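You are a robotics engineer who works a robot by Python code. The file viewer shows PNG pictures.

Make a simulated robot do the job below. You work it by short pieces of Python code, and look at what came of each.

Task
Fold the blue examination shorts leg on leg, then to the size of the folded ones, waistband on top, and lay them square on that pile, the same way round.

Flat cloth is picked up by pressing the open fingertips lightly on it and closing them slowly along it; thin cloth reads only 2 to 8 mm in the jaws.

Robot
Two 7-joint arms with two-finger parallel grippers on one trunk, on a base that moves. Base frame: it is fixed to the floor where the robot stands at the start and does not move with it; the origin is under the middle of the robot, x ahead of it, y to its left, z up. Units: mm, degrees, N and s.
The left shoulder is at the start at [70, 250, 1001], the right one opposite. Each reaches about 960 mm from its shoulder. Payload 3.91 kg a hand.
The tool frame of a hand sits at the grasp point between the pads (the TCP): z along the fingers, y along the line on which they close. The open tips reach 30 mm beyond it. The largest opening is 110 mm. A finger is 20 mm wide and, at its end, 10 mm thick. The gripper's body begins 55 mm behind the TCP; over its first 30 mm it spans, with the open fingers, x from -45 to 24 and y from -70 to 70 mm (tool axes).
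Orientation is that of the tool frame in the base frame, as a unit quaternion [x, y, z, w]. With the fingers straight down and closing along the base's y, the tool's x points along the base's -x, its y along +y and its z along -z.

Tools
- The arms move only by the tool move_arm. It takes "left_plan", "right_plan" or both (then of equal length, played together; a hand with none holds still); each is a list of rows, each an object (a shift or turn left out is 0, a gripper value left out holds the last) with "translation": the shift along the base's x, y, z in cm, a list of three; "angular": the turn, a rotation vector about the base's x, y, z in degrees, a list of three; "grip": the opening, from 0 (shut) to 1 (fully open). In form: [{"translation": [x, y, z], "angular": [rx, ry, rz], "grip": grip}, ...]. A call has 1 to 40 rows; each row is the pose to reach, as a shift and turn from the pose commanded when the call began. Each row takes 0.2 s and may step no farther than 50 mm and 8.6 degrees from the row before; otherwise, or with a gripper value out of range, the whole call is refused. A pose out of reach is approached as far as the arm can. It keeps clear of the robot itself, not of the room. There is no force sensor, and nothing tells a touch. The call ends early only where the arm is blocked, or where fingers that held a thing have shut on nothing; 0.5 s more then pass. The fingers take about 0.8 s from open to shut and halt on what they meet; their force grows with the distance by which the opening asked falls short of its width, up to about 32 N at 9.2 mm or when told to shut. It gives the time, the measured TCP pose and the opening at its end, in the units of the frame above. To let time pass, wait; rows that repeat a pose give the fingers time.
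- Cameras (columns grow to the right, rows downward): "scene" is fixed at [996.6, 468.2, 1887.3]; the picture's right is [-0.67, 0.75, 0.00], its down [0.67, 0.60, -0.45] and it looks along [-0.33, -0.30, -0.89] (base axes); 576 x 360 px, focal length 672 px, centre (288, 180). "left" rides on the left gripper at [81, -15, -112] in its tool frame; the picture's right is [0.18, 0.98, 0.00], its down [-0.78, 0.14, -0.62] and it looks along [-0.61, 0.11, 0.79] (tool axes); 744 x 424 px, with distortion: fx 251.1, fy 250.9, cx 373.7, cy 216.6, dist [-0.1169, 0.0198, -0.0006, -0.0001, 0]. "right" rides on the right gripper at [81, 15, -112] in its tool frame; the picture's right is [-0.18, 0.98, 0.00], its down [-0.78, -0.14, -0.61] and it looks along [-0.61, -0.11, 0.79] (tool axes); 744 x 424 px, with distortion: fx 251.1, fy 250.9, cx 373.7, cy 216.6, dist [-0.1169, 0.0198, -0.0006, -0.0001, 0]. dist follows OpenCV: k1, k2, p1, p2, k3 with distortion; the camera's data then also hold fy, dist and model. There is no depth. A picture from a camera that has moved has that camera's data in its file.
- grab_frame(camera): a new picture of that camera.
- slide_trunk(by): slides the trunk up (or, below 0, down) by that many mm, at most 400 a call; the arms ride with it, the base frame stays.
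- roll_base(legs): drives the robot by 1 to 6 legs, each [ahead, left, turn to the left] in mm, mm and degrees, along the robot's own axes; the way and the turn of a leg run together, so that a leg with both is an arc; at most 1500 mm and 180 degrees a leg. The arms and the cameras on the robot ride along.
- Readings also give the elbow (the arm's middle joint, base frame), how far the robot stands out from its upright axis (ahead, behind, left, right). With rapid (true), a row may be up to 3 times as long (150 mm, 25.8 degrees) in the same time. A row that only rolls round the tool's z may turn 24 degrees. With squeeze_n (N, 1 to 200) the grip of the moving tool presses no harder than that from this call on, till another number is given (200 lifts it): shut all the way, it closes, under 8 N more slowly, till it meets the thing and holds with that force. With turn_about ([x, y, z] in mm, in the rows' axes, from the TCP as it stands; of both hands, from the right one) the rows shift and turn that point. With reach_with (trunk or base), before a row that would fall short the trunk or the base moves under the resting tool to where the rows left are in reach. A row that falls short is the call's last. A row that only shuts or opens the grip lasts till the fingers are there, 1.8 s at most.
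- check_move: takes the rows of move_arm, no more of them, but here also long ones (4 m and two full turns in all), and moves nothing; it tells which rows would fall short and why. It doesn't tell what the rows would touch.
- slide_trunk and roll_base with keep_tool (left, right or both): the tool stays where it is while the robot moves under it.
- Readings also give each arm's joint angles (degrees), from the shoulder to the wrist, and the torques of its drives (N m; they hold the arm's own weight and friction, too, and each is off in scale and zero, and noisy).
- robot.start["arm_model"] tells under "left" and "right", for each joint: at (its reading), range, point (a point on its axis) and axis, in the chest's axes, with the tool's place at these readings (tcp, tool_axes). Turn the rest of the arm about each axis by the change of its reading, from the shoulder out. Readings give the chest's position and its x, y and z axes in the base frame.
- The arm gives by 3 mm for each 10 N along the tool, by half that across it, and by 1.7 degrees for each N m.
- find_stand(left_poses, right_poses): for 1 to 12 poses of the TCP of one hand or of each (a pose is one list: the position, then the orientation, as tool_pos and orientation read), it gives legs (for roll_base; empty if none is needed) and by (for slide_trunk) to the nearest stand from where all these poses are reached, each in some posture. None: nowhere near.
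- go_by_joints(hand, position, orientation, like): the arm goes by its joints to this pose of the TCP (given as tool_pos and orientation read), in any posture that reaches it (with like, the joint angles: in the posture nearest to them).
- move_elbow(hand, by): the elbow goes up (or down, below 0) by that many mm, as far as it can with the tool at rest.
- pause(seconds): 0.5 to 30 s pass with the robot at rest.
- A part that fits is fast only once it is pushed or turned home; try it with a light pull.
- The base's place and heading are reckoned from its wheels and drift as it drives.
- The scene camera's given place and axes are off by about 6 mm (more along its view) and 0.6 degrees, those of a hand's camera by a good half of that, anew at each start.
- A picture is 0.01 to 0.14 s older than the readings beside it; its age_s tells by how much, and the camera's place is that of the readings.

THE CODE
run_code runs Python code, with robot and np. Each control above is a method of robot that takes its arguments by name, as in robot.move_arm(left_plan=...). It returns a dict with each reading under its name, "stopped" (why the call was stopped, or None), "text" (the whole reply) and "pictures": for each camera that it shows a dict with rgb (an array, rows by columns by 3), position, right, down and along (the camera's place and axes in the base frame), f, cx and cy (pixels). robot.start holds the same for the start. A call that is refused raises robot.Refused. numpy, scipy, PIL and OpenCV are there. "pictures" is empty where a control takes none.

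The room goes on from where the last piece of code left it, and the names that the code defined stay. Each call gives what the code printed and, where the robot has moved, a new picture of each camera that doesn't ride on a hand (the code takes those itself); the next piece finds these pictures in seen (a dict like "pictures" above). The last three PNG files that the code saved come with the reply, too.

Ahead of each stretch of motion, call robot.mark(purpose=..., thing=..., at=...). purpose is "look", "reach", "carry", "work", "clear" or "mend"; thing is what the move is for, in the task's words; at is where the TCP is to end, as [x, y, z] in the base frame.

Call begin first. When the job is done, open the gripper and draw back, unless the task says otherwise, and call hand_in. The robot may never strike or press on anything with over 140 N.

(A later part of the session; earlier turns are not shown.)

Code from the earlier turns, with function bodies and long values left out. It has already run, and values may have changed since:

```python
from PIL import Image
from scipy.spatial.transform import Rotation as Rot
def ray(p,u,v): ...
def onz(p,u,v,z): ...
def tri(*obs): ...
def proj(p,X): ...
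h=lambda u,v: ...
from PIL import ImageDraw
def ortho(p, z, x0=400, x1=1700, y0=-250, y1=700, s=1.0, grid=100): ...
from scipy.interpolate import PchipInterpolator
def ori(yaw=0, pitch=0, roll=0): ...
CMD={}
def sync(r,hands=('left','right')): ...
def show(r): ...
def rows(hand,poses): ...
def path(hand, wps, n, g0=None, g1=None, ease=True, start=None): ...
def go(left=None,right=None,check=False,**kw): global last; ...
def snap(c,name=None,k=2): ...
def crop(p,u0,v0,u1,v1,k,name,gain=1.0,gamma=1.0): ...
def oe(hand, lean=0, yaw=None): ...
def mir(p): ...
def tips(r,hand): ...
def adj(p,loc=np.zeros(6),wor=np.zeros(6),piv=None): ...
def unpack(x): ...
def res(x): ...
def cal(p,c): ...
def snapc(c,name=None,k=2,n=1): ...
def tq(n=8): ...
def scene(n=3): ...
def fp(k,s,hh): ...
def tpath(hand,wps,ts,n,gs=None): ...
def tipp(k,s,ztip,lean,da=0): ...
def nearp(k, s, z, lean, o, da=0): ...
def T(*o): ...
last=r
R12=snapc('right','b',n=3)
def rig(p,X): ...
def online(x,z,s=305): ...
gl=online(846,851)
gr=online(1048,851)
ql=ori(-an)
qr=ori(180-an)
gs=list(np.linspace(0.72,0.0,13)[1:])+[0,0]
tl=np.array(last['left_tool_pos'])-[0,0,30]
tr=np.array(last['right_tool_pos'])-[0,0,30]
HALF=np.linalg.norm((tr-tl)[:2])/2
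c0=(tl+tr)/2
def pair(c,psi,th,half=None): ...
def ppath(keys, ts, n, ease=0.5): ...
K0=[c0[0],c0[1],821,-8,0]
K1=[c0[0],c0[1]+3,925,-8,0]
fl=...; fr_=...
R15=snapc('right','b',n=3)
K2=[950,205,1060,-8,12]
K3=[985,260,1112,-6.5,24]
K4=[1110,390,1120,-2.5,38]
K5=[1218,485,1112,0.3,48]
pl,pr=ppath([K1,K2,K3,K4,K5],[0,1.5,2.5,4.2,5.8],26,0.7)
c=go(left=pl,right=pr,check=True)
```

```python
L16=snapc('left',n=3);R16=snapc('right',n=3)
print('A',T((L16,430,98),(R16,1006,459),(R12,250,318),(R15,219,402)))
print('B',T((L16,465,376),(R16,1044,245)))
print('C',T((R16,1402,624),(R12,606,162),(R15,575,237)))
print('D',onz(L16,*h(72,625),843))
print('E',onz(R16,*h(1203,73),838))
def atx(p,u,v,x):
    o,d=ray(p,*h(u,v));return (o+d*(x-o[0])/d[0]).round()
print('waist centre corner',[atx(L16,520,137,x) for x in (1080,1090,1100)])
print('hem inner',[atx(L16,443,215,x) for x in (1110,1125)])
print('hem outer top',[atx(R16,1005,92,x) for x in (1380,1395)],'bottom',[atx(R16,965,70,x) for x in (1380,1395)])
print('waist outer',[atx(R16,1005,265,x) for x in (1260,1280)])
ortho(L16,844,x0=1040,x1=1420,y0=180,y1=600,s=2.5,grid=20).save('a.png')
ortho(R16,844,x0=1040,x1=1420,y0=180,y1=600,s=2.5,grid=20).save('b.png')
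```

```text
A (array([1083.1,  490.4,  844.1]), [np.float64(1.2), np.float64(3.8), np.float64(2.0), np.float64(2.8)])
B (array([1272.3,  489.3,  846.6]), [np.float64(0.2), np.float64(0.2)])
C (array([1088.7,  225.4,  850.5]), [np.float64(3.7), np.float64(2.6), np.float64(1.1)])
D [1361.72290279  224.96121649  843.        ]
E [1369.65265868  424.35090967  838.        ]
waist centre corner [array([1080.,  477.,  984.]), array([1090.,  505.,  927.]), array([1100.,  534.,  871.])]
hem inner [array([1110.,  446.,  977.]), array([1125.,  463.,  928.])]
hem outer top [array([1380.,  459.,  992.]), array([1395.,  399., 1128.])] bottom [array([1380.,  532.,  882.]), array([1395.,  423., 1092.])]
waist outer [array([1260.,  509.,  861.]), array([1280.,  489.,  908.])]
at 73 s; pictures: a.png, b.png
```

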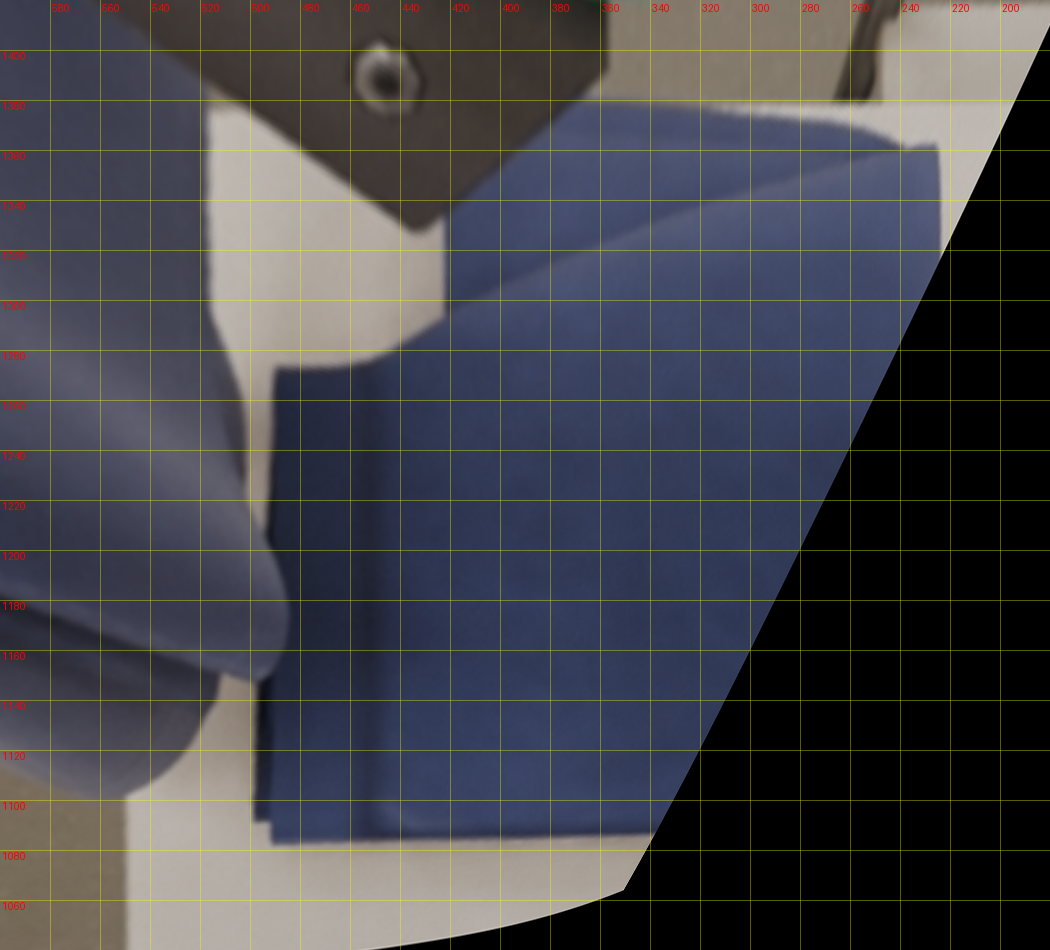

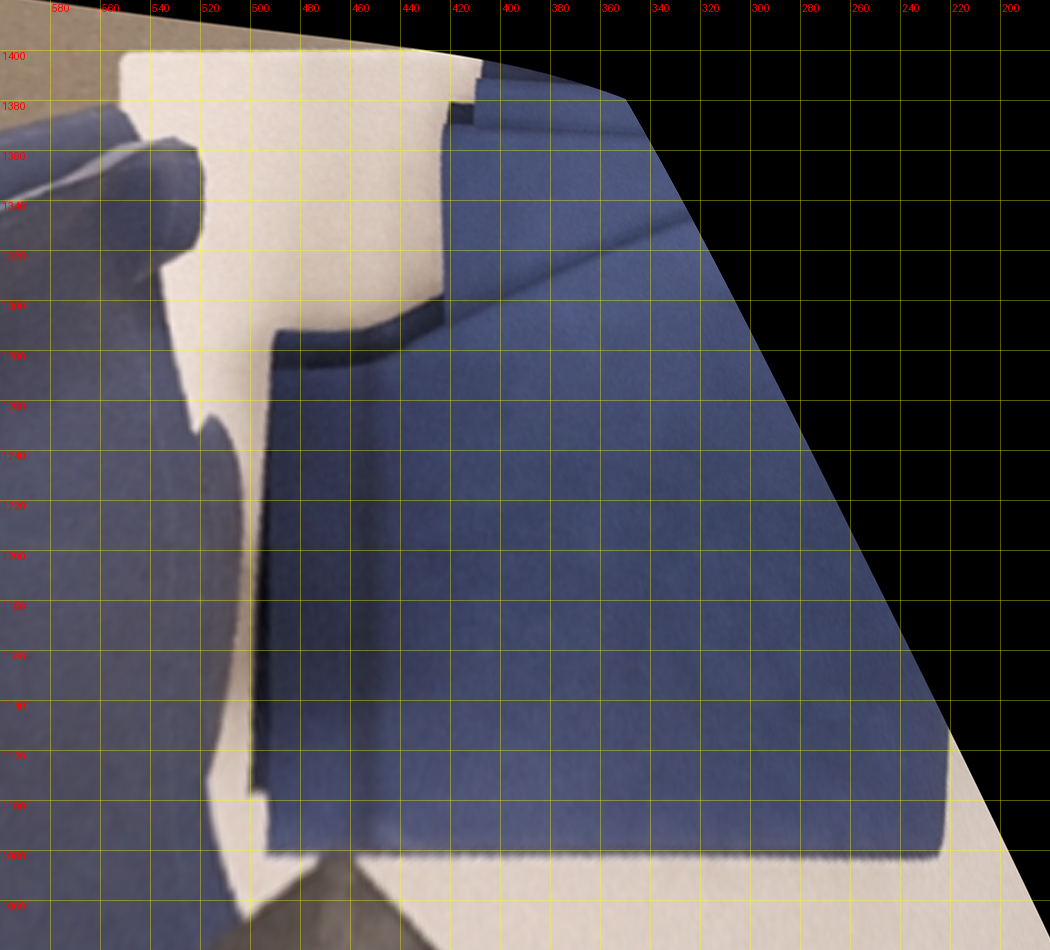

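```python
Ks=[K5,[1218,472,1085,0.3,49],[1218,428,1025,0.3,52],[1218.5,345,942,0.3,57],[1219,285,884,0.3,61],[1219,264,868,0.3,62]]
d=np.r_[0,np.cumsum(np.linalg.norm(np.diff(np.array(Ks)[:,:3],axis=0),axis=1))]
pl,pr=ppath(Ks,d,22,0.5)
c=go(left=pl,right=pr,check=True)
if 'every row' in c['text']:
    r=go(left=pl,right=pr)
L17=snapc('left','a',n=3);R17=snapc('right','b',n=3)
```

```text
every row is in reach
left [1118.8, 237.2, 882.3] [-0.002, 0.858, 0.514, -0.001] open 6.6 q [102.8, -6.0, -127.0, 99.7, 33.9, -76.6, 37.8] elb [829.1, 72.9, 1206.0]
right [1321.0, 237.6, 882.1] [0.857, 0.004, -0.002, -0.516] open 8.6 q [90.0, 63.1, -117.9, 125.0, 3.1, -61.0, 11.7] elb [1629.0, -77.0, 1121.1]
base [1044.9, -374.8, 93.2] chest [1047.6, -371.1, 1130.0] stopped None t 78.7
at 79 s; pictures: scene, a.png, b.png
```

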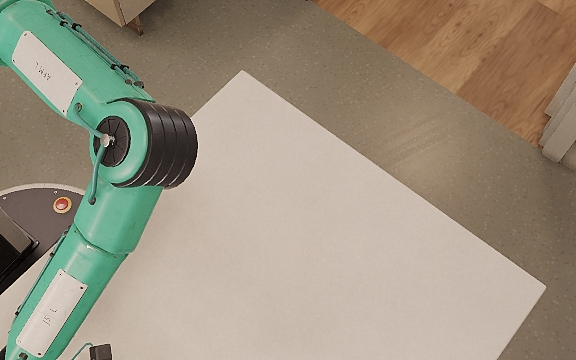

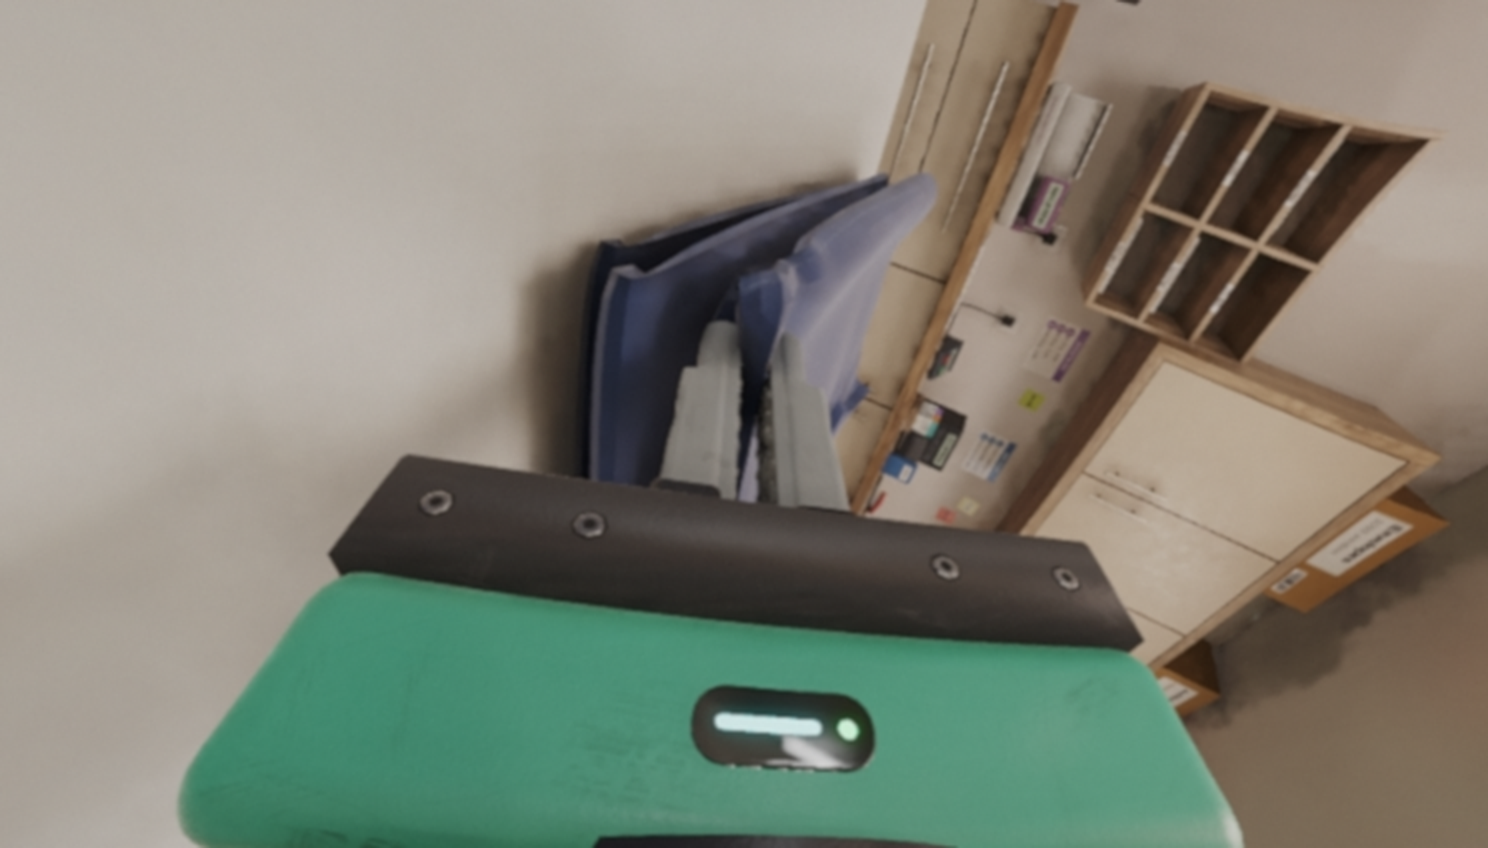

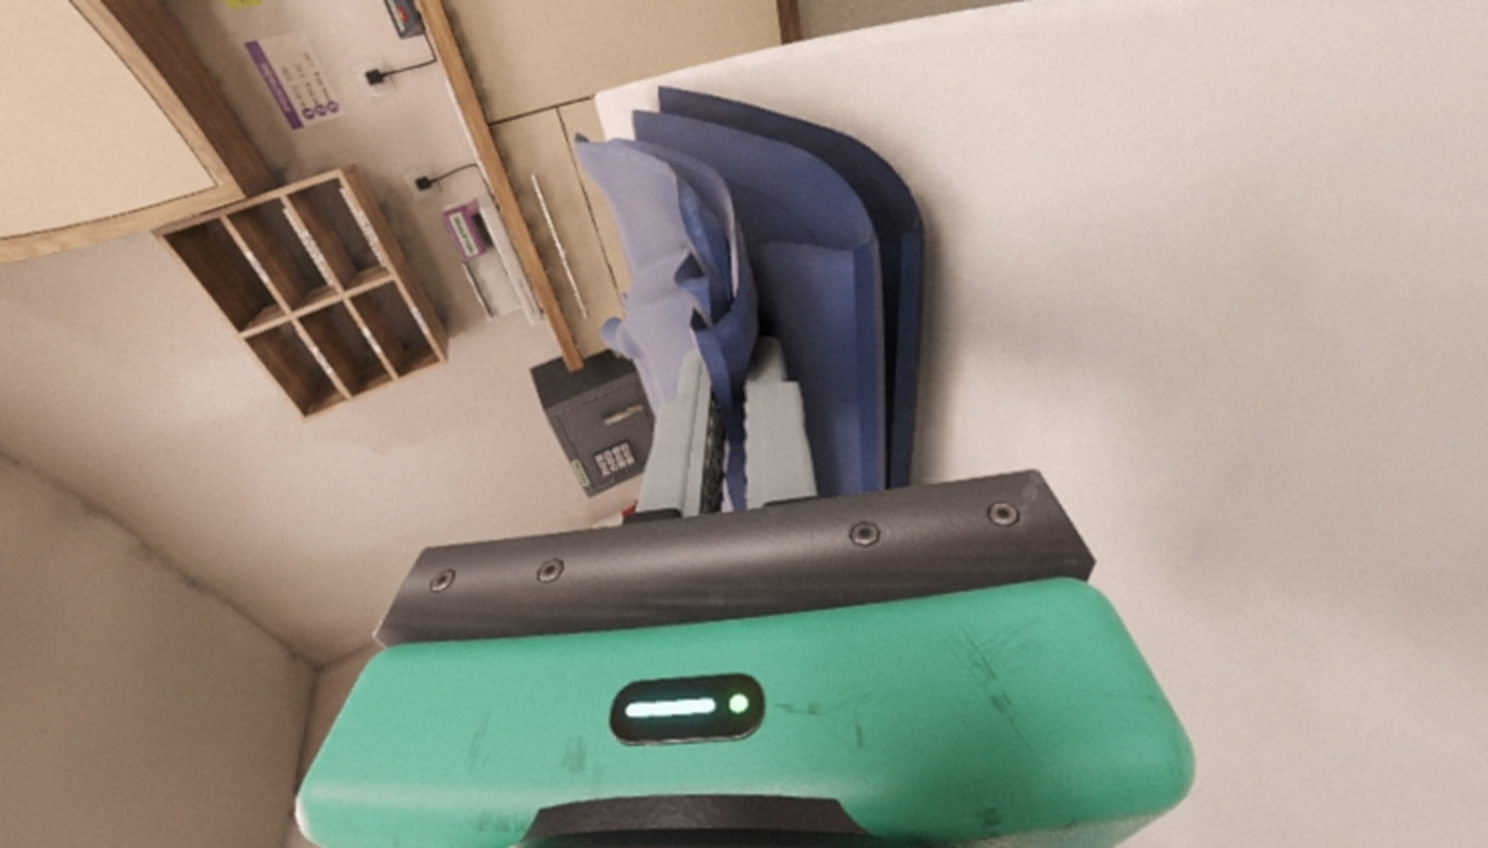

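```python
def cropr(p,u0,v0,u1,v1,k,name,rot,gain=1.5,gamma=0.8):
    a_=p['rgb'][v0:v1,u0:u1].astype(float)/255;a_=np.clip(a_**gamma*gain,0,1)
    Image.fromarray((a_*255).astype(np.uint8)).resize(((u1-u0)*k,(v1-v0)*k),Image.BICUBIC).rotate(rot,expand=True).save(name+'.png')
cropr(L17,270,60,490,260,6,'a',90);cropr(R17,270,30,490,260,6,'b',-90)
def aty(p,u,v,y):
    o,d=ray(p,*h(u,v));return (o+d*(y-o[1])/d[1]).round()
print('pile A',aty(L17,886,176,491),'pile C',onz(L17,*h(615,268),845),'pile hem',aty(R17,634,111,410),'pile D',onz(R17,*h(853,250),847))
print('waist centre',[aty(L17,930,178,y) for y in (480,495)],'hem outer',[aty(R17,577,135,y) for y in (420,435)])
print('apex from both',[aty(L17,755,275,y) for y in (228,240)],[aty(R17,692,255,y) for y in (228,240)])
print('waist outer',T((L17,866,384),(R17,625,294)))
```

```text
pile A [1085.  491.  843.] pile C [1087.9241621   225.45444537  845.        ] pile hem [1391.  410.  838.] pile D [1360.02675516  228.5110465   847.        ]
waist centre [array([1077.,  480.,  872.]), array([1079.,  495.,  870.])] hem outer [array([1387.,  420.,  867.]), array([1386.,  435.,  864.])]
apex from both [array([1079.,  228.,  880.]), array([1083.,  240.,  875.])] [array([1372.,  228.,  887.]), array([1368.,  240.,  883.])]
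waist outer (array([1258.9,  536.7,  860.5]), [np.float64(11.5), np.float64(11.5)])
at 79 s; pictures: a.png, b.png
```

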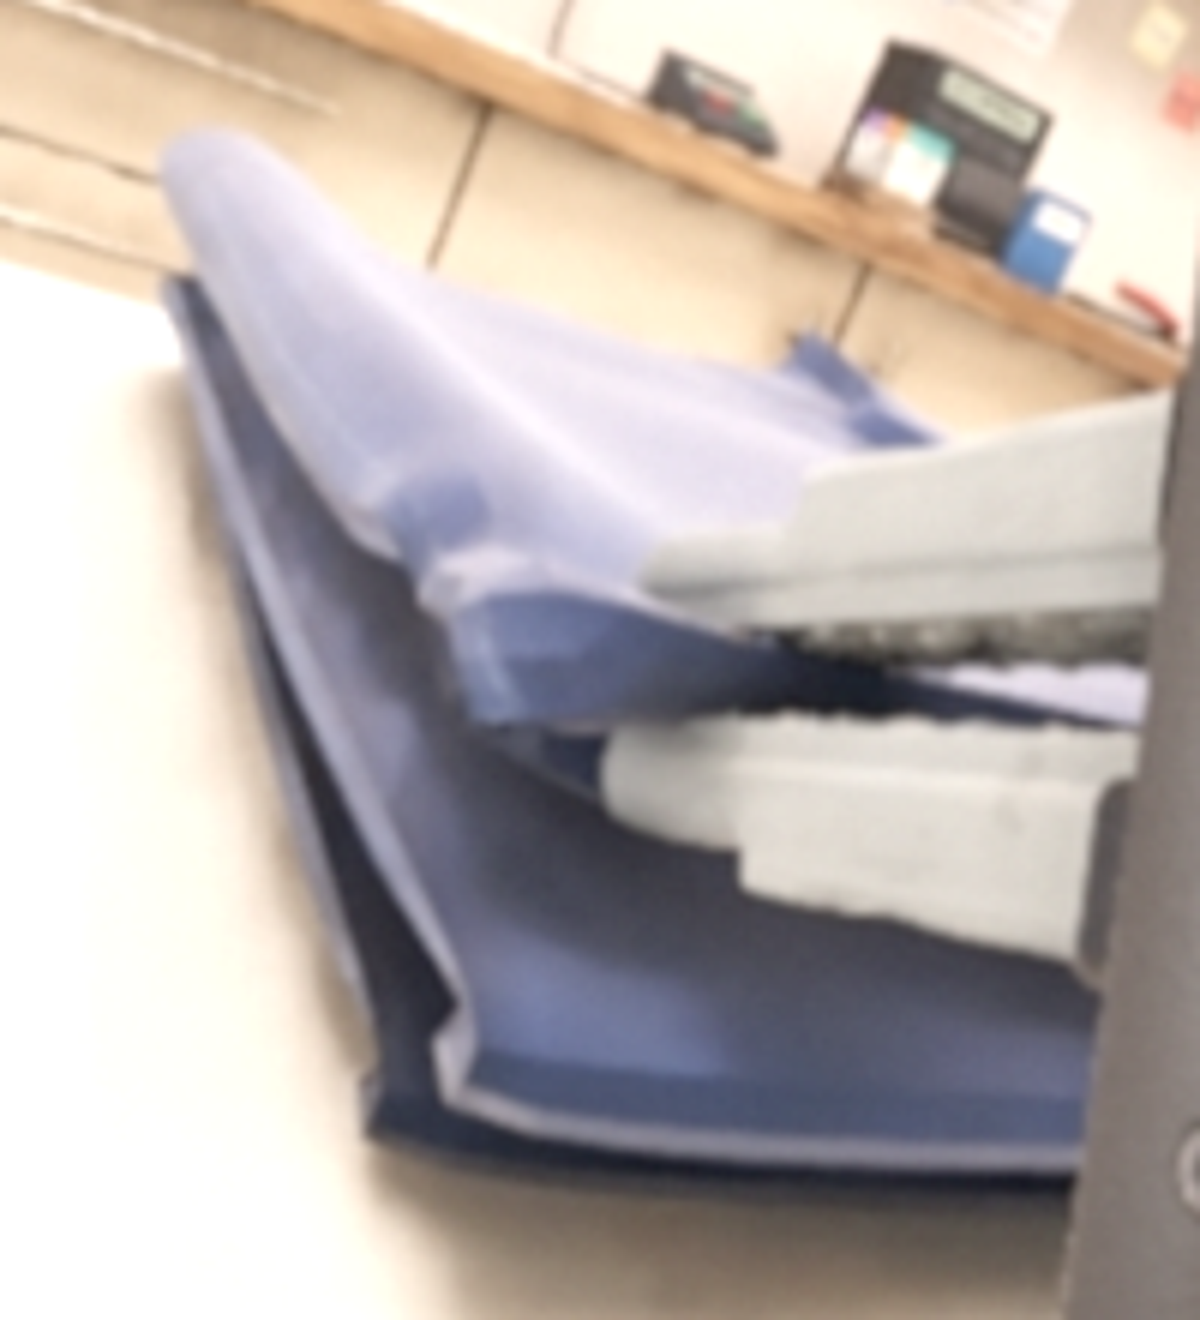

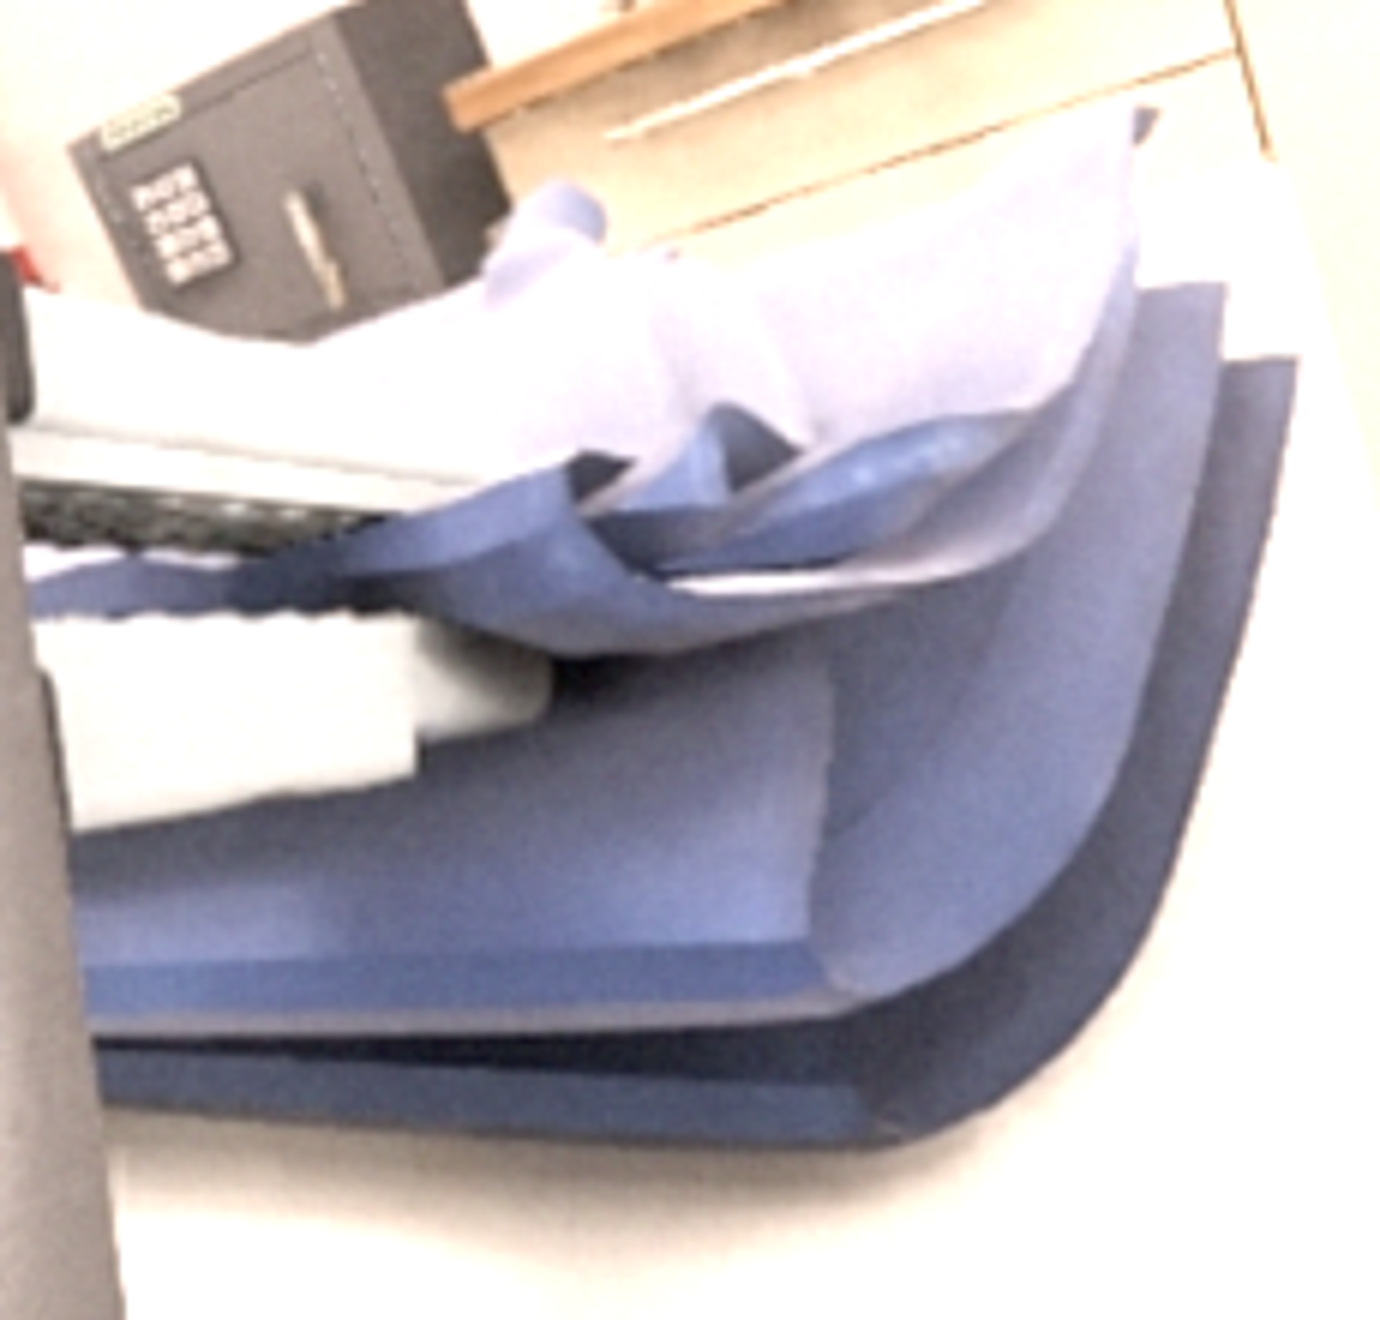

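```python
robot.mark(purpose='clear',thing='folded shorts on the pile',at=[1321,200,1060])
th=62;up=np.array([0,np.cos(np.radians(th)),np.sin(np.radians(th))]);b0=np.array([1220,263,866.])
rowsL=[];rowsR=[]
def add(c,th,g):
    l,r_=pair(c,0.3,th);rowsL.append((l[0],l[1],g));rowsR.append((r_[0],r_[1],g))
add(b0,62,0.0)
for o in (14,21,28,32): add(b0+up*(o-8)/2,62,o/110)
b1=b0+up*12
add(b1+[0,-2,0],62,32/110)
for dy in (8,18,31,46,60): add(b1+[0,-dy,0],62,32/110)
for dy,dz,t_ in ((70,10,61),(74,35,58),(72,70,54),(66,105,50),(58,138,46),(52,160,43),(50,170,42)): add(b1+[0,-dy,dz],t_,32/110)
c=go(left=rowsL,right=rowsR,check=True)
if 'every row' in c['text']:
    r=go(left=rowsL,right=rowsR)
L18=snapc('left','a',n=3);R18=snapc('right','b',n=3)
```

```text
every row is in reach
left [1119.6, 197.9, 1069.5] [-0.003, 0.933, 0.359, -0.003] open 32.4 q [118.6, 4.0, -105.7, 103.0, 72.1, -75.7, 10.9] elb [765.0, 35.0, 1318.0]
right [1322.5, 198.7, 1068.5] [0.933, 0.004, -0.002, -0.359] open 31.6 q [117.5, 67.0, -106.9, 128.9, 64.6, -72.2, -20.9] elb [1643.9, -116.0, 1205.8]
base [1044.9, -374.9, 93.2] chest [1047.9, -371.3, 1130.9] stopped None t 82.8
at 83 s; pictures: scene, a.png, b.png
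```

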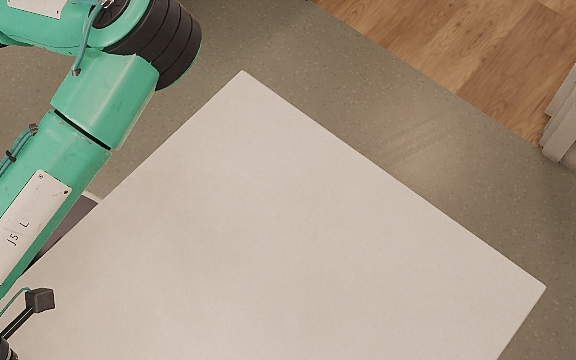

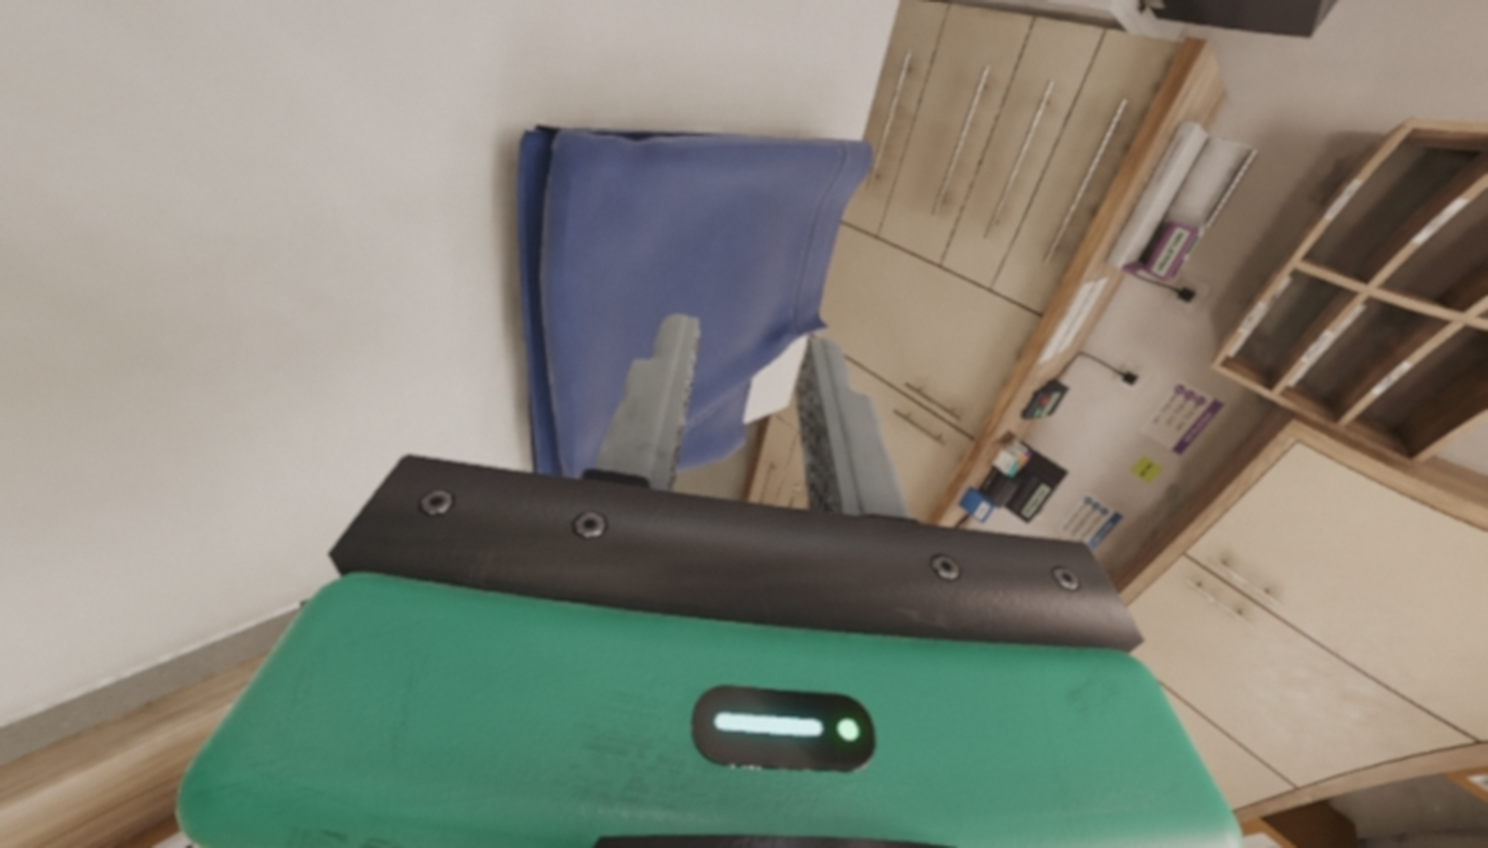

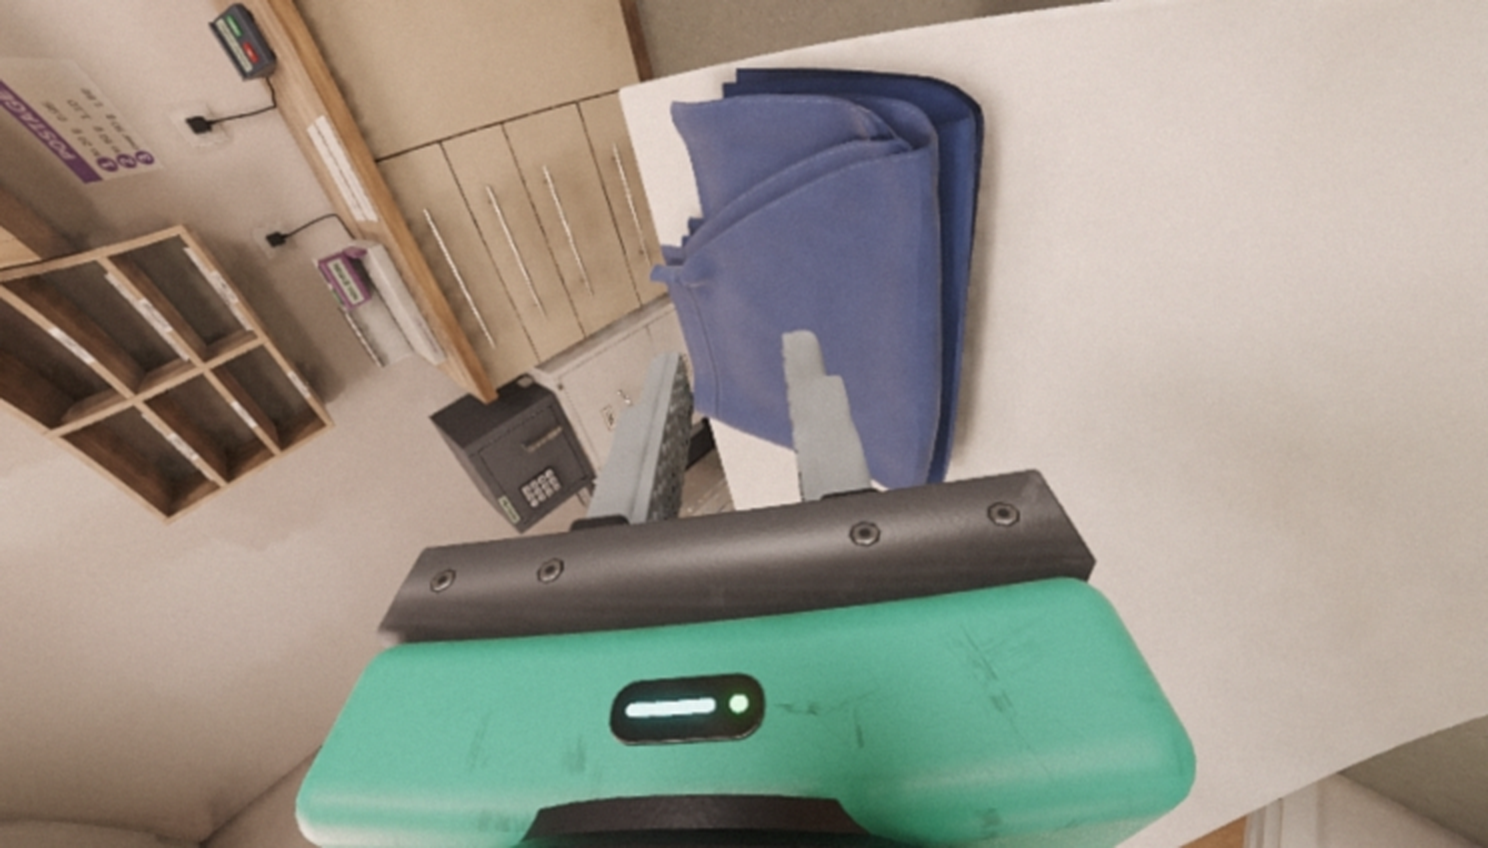

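```python
L18=snapc('left',n=6);R18=snapc('right',n=6)
pile=np.array([[1083,491],[1273,490],[1275,450],[1296,423],[1372,423],[1390,410],[1362,224],[1087,223],[1083,491]])
def ov(p,z,name):
    q=dict(p);q['rgb']=(np.clip((p['rgb']/255.)**0.8*1.3,0,1)*255).astype(np.uint8)
    im=ortho(q,z,x0=1040,x1=1420,y0=180,y1=560,s=2.6,grid=20);d=ImageDraw.Draw(im)
    d.line([((560-y)*2.6,(1420-x)*2.6) for x,y in pile],fill=(255,0,0));im.save(name+'.png')
ov(L18,862,'a');ov(R18,862,'b')
cropr(R18,300,20,510,260,6,'c',-90,1.4)
print('waist outer top',T((L18,829,327),(R18,650,275)))
print('hem outer',T((R17,577,135),(R18,671,102)))
print('waist centre',T((L17,928,176),(L18,869,143)))
print('fold outer',T((L18,568,474),(R18,930,145)))
print('pile hem corners',T((R17,634,111),(R18,724,85)),T((R17,659,87),(R18,737,69)))
```

```text
waist outer top (array([1246.9,  512.3,  878. ]), [np.float64(1.1), np.float64(1.1)])
hem outer (array([1386.4,  440.2,  863. ]), [np.float64(0.2), np.float64(0.2)])
waist centre (array([1078.4,  509.8,  865.8]), [np.float64(1.2), np.float64(1.2)])
fold outer (array([1346.9,  246.7,  848.9]), [np.float64(0.2), np.float64(0.2)])
pile hem corners (array([1390.9,  407.7,  838.2]), [np.float64(0.6), np.float64(0.6)]) (array([1398.9,  406.7,  823. ]), [np.float64(0.3), np.float64(0.3)])
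at 83 s; pictures: a.png, b.png, c.png
```

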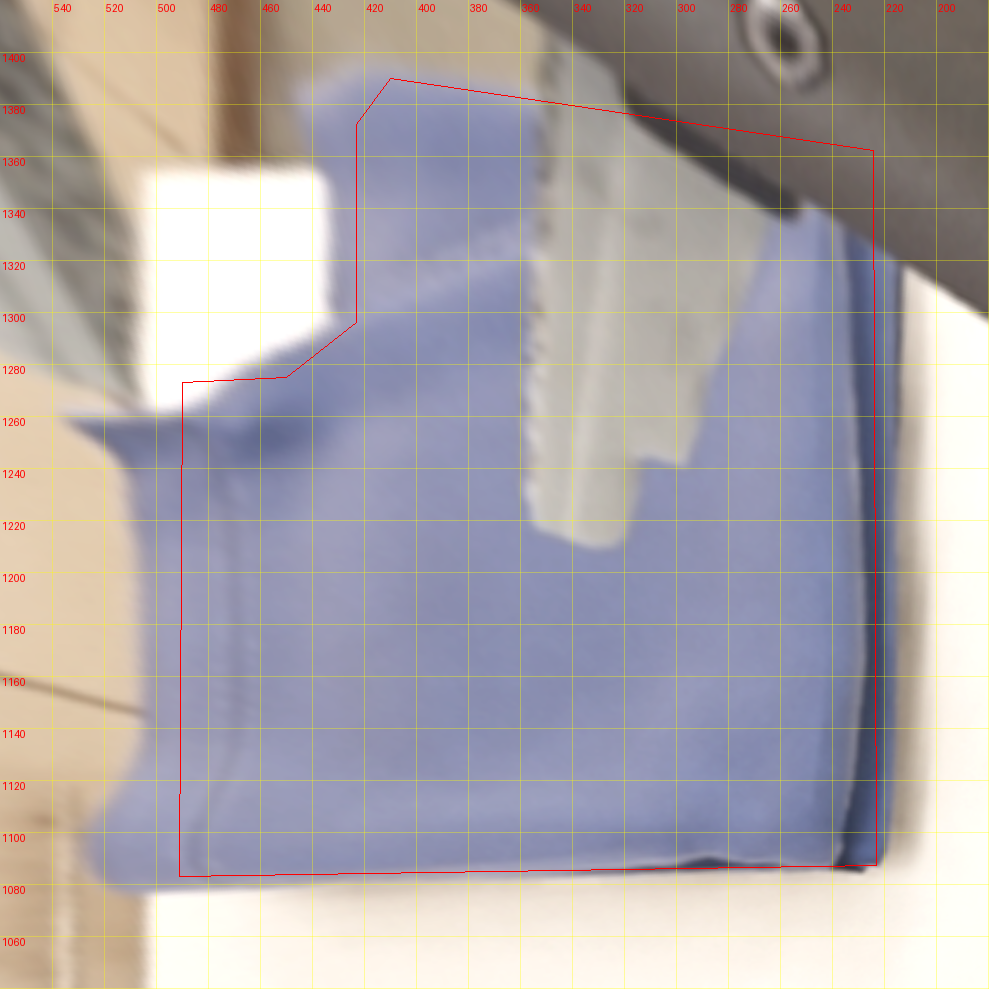

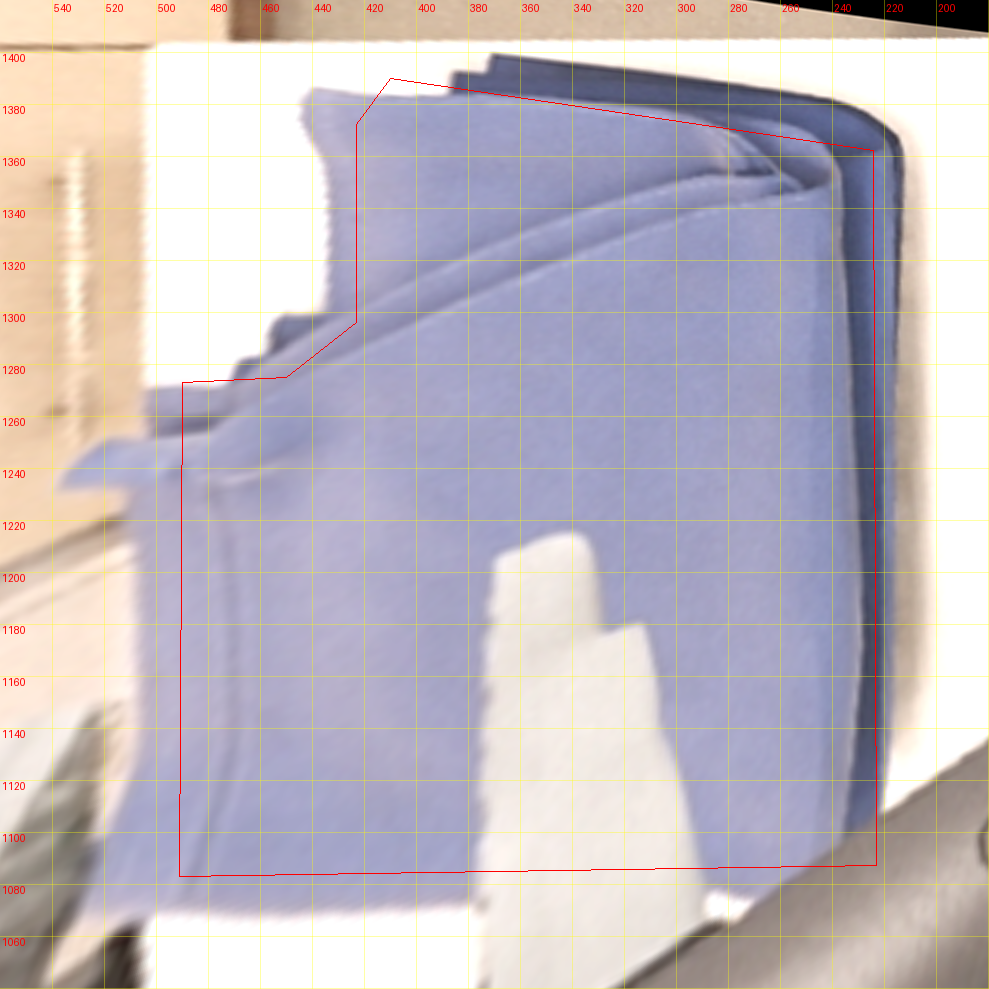

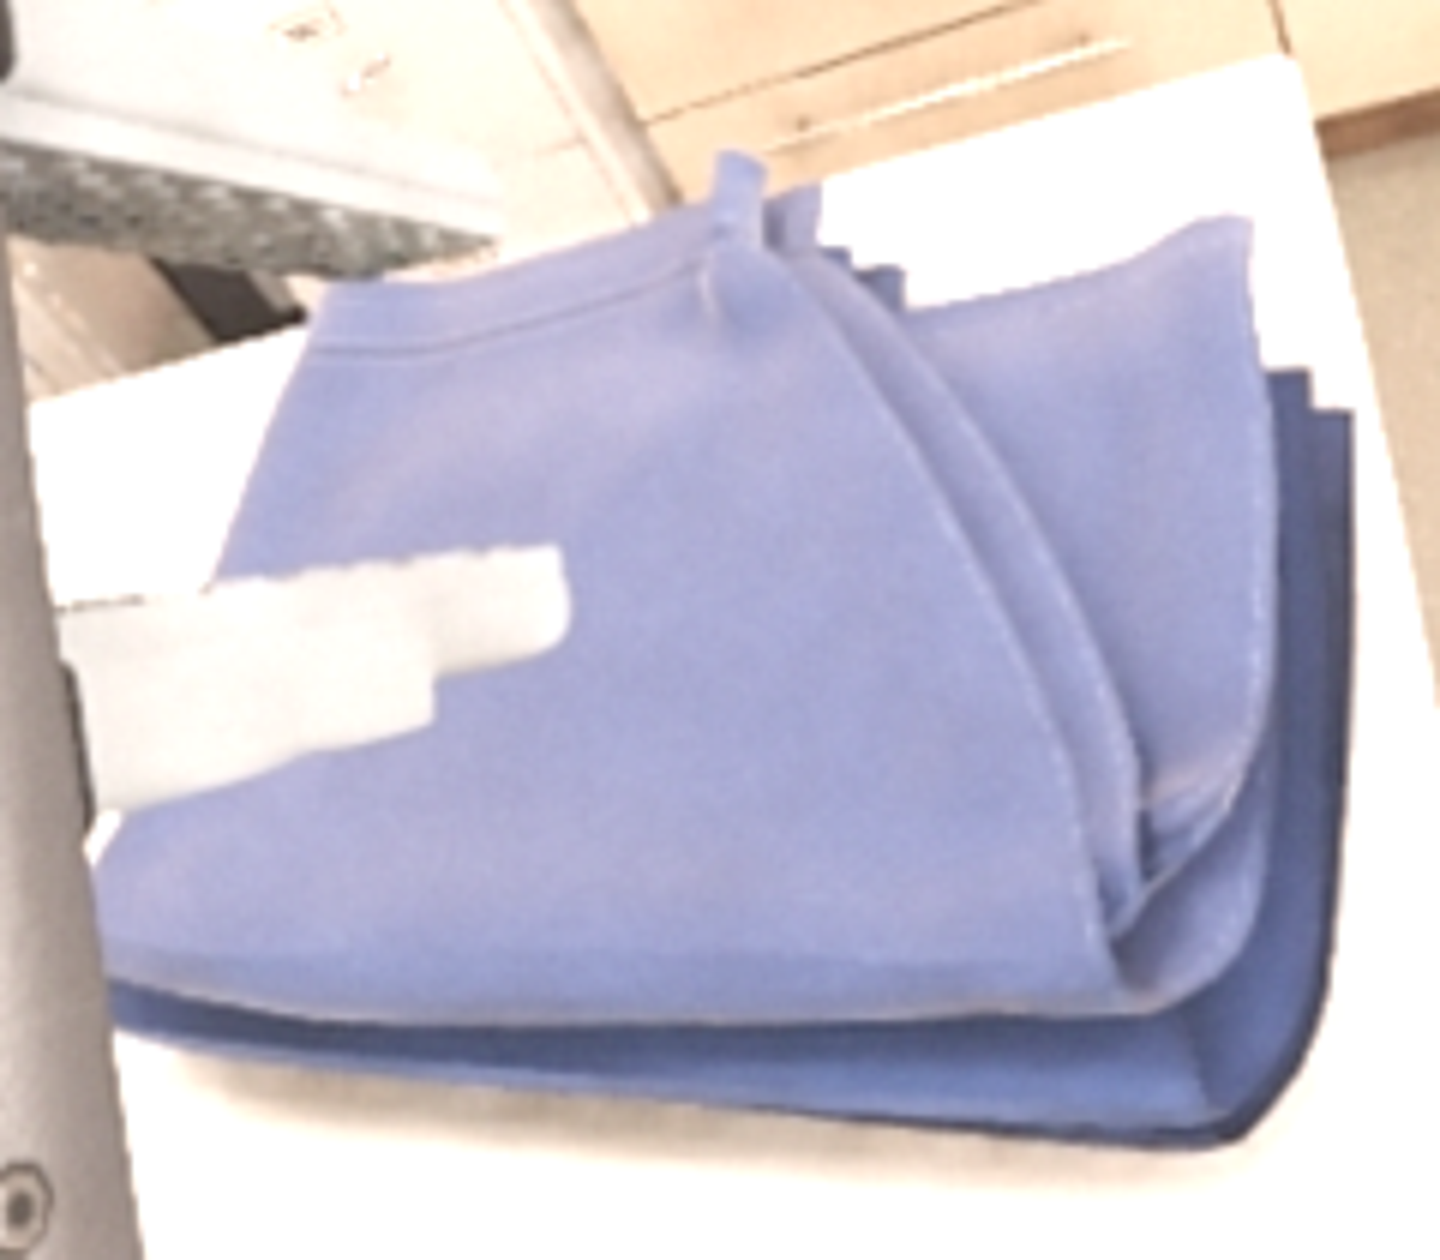

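```python
robot.mark(purpose='work',thing='square the folded shorts on the pile',at=[1317,272,887])
Kc=list(b1+[0,-50,170])+[0.3,42]
Kc[0]=1220
pl,pr=ppath([Kc,[1217,270,930,0.3,10],[1216,286,880,0.3,0],[1216,286,857,0.3,0]],[0,5,7.5,10],14,0.4)
c=go(left=pl,right=pr,check=True)
if 'every row' in c['text']:
    r=go(left=pl,right=pr);print(CMD['left'][0],CMD['right'][0],r['left_joint torques'],r['right_joint torques'])
L19=snapc('left','a',n=3);R19=snapc('right','b',n=3)
```

```text
every row is in reach
left [1115.3, 285.0, 890.1] [-0.003, 1.0, 0.001, -0.001] open 32.4 q [93.0, -2.7, -103.9, 61.5, 99.3, -79.0, -29.9] elb [809.1, 80.9, 1148.8]
right [1317.0, 286.3, 890.9] [1.0, 0.004, 0.001, 0.002] open 31.6 q [99.5, 45.8, -111.5, 88.9, 97.0, -75.7, -46.5] elb [1550.1, 11.0, 1174.0]
base [1044.9, -374.8, 93.1] chest [1047.3, -371.5, 1132.3] stopped None t 86.0
[1114.88511637  285.47055887  887.        ] [1317.11488363  286.52944113  887.        ] [22.67, -0.09, 6.64, -1.34, -0.04, -0.18, 0.04] [19.57, -2.64, 7.02, -2.0, -0.25, 0.4, 0.28]
at 86 s; pictures: scene, a.png, b.png
```

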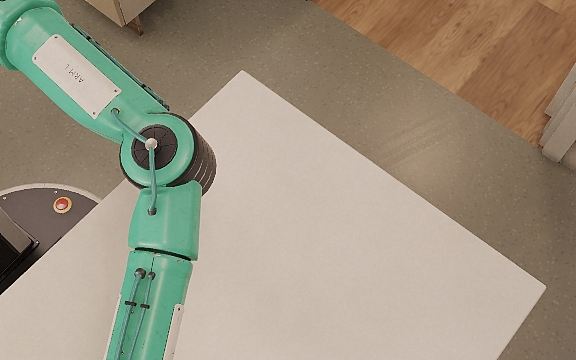

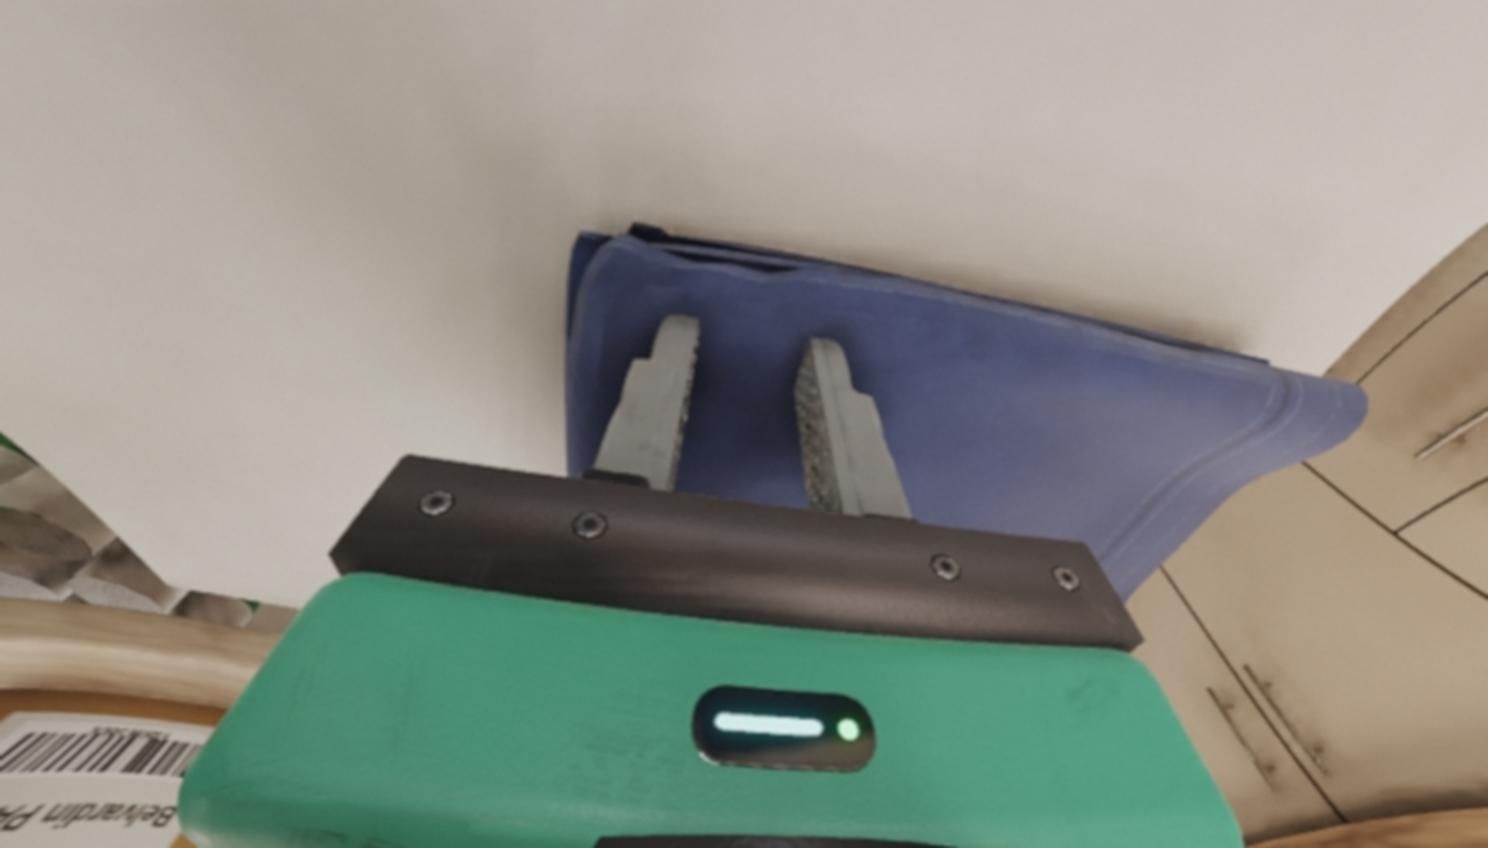

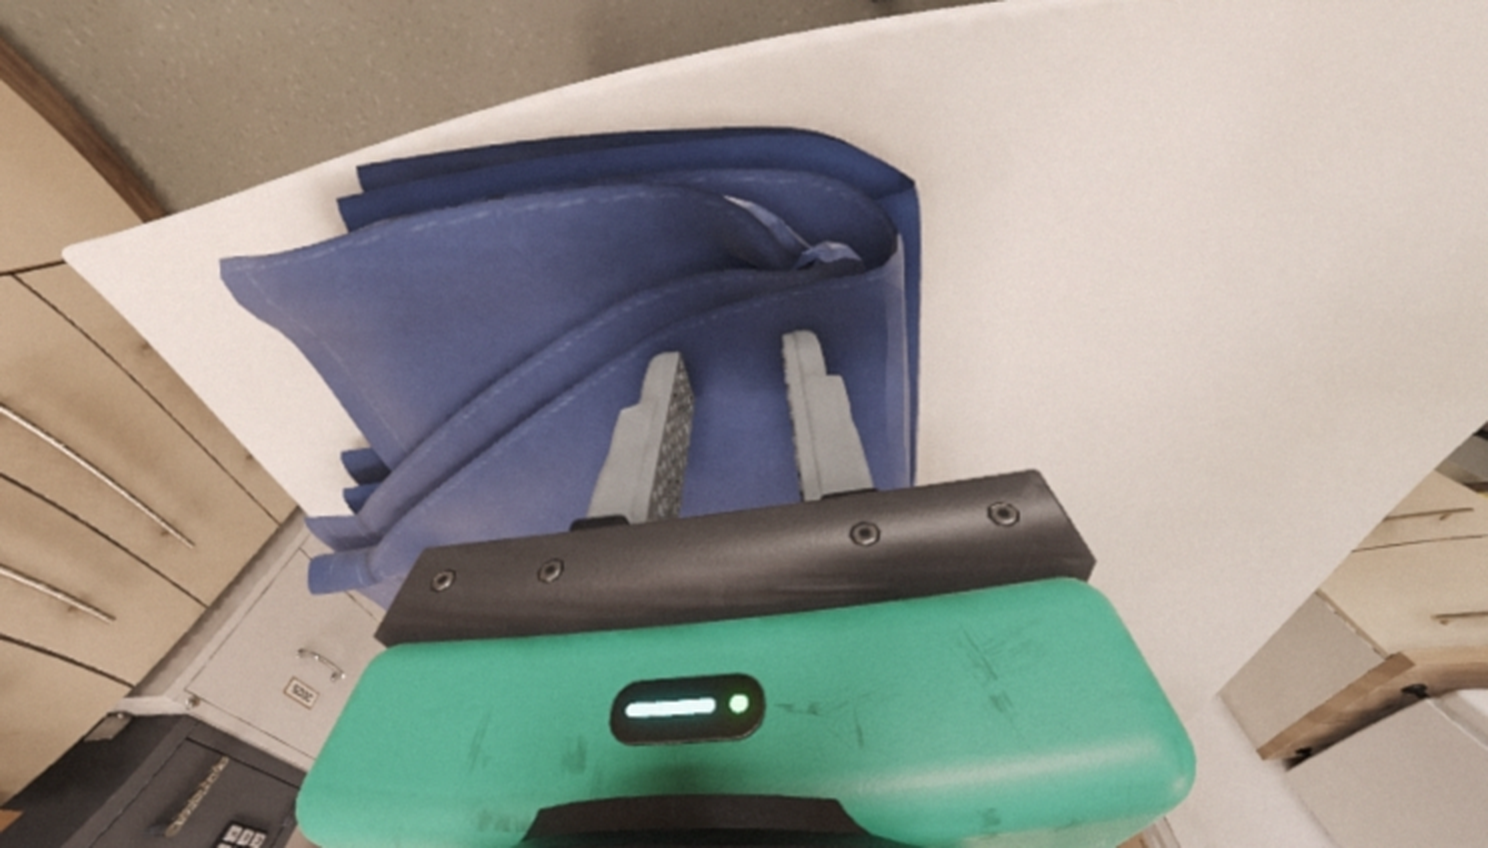

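```python
pl,pr=ppath([[1216,286,857,0.3,0],[1216.4,284,858.7,0.3,0],[1218.5,272.5,858.7,0.3,0]],[0,1,4],7,0.4)
r=go(left=pl,right=pr)
L20=snapc('left','a',n=3);R20=snapc('right','b',n=3)
```

```text
left [1116.9, 273.8, 889.8] [-0.003, 1.0, 0.003, -0.001] open 32.4 q [93.4, -1.8, -103.9, 64.9, 98.6, -78.7, -27.3] elb [803.0, 80.9, 1151.0]
right [1318.8, 274.4, 891.0] [1.0, 0.005, 0.0, -0.002] open 31.6 q [99.9, 47.7, -111.5, 92.1, 96.0, -75.4, -45.0] elb [1559.9, 3.0, 1173.8]
base [1044.9, -374.8, 93.2] chest [1047.0, -370.3, 1131.9] stopped None t 88.3
at 92 s; pictures: scene, a.png, b.png
```

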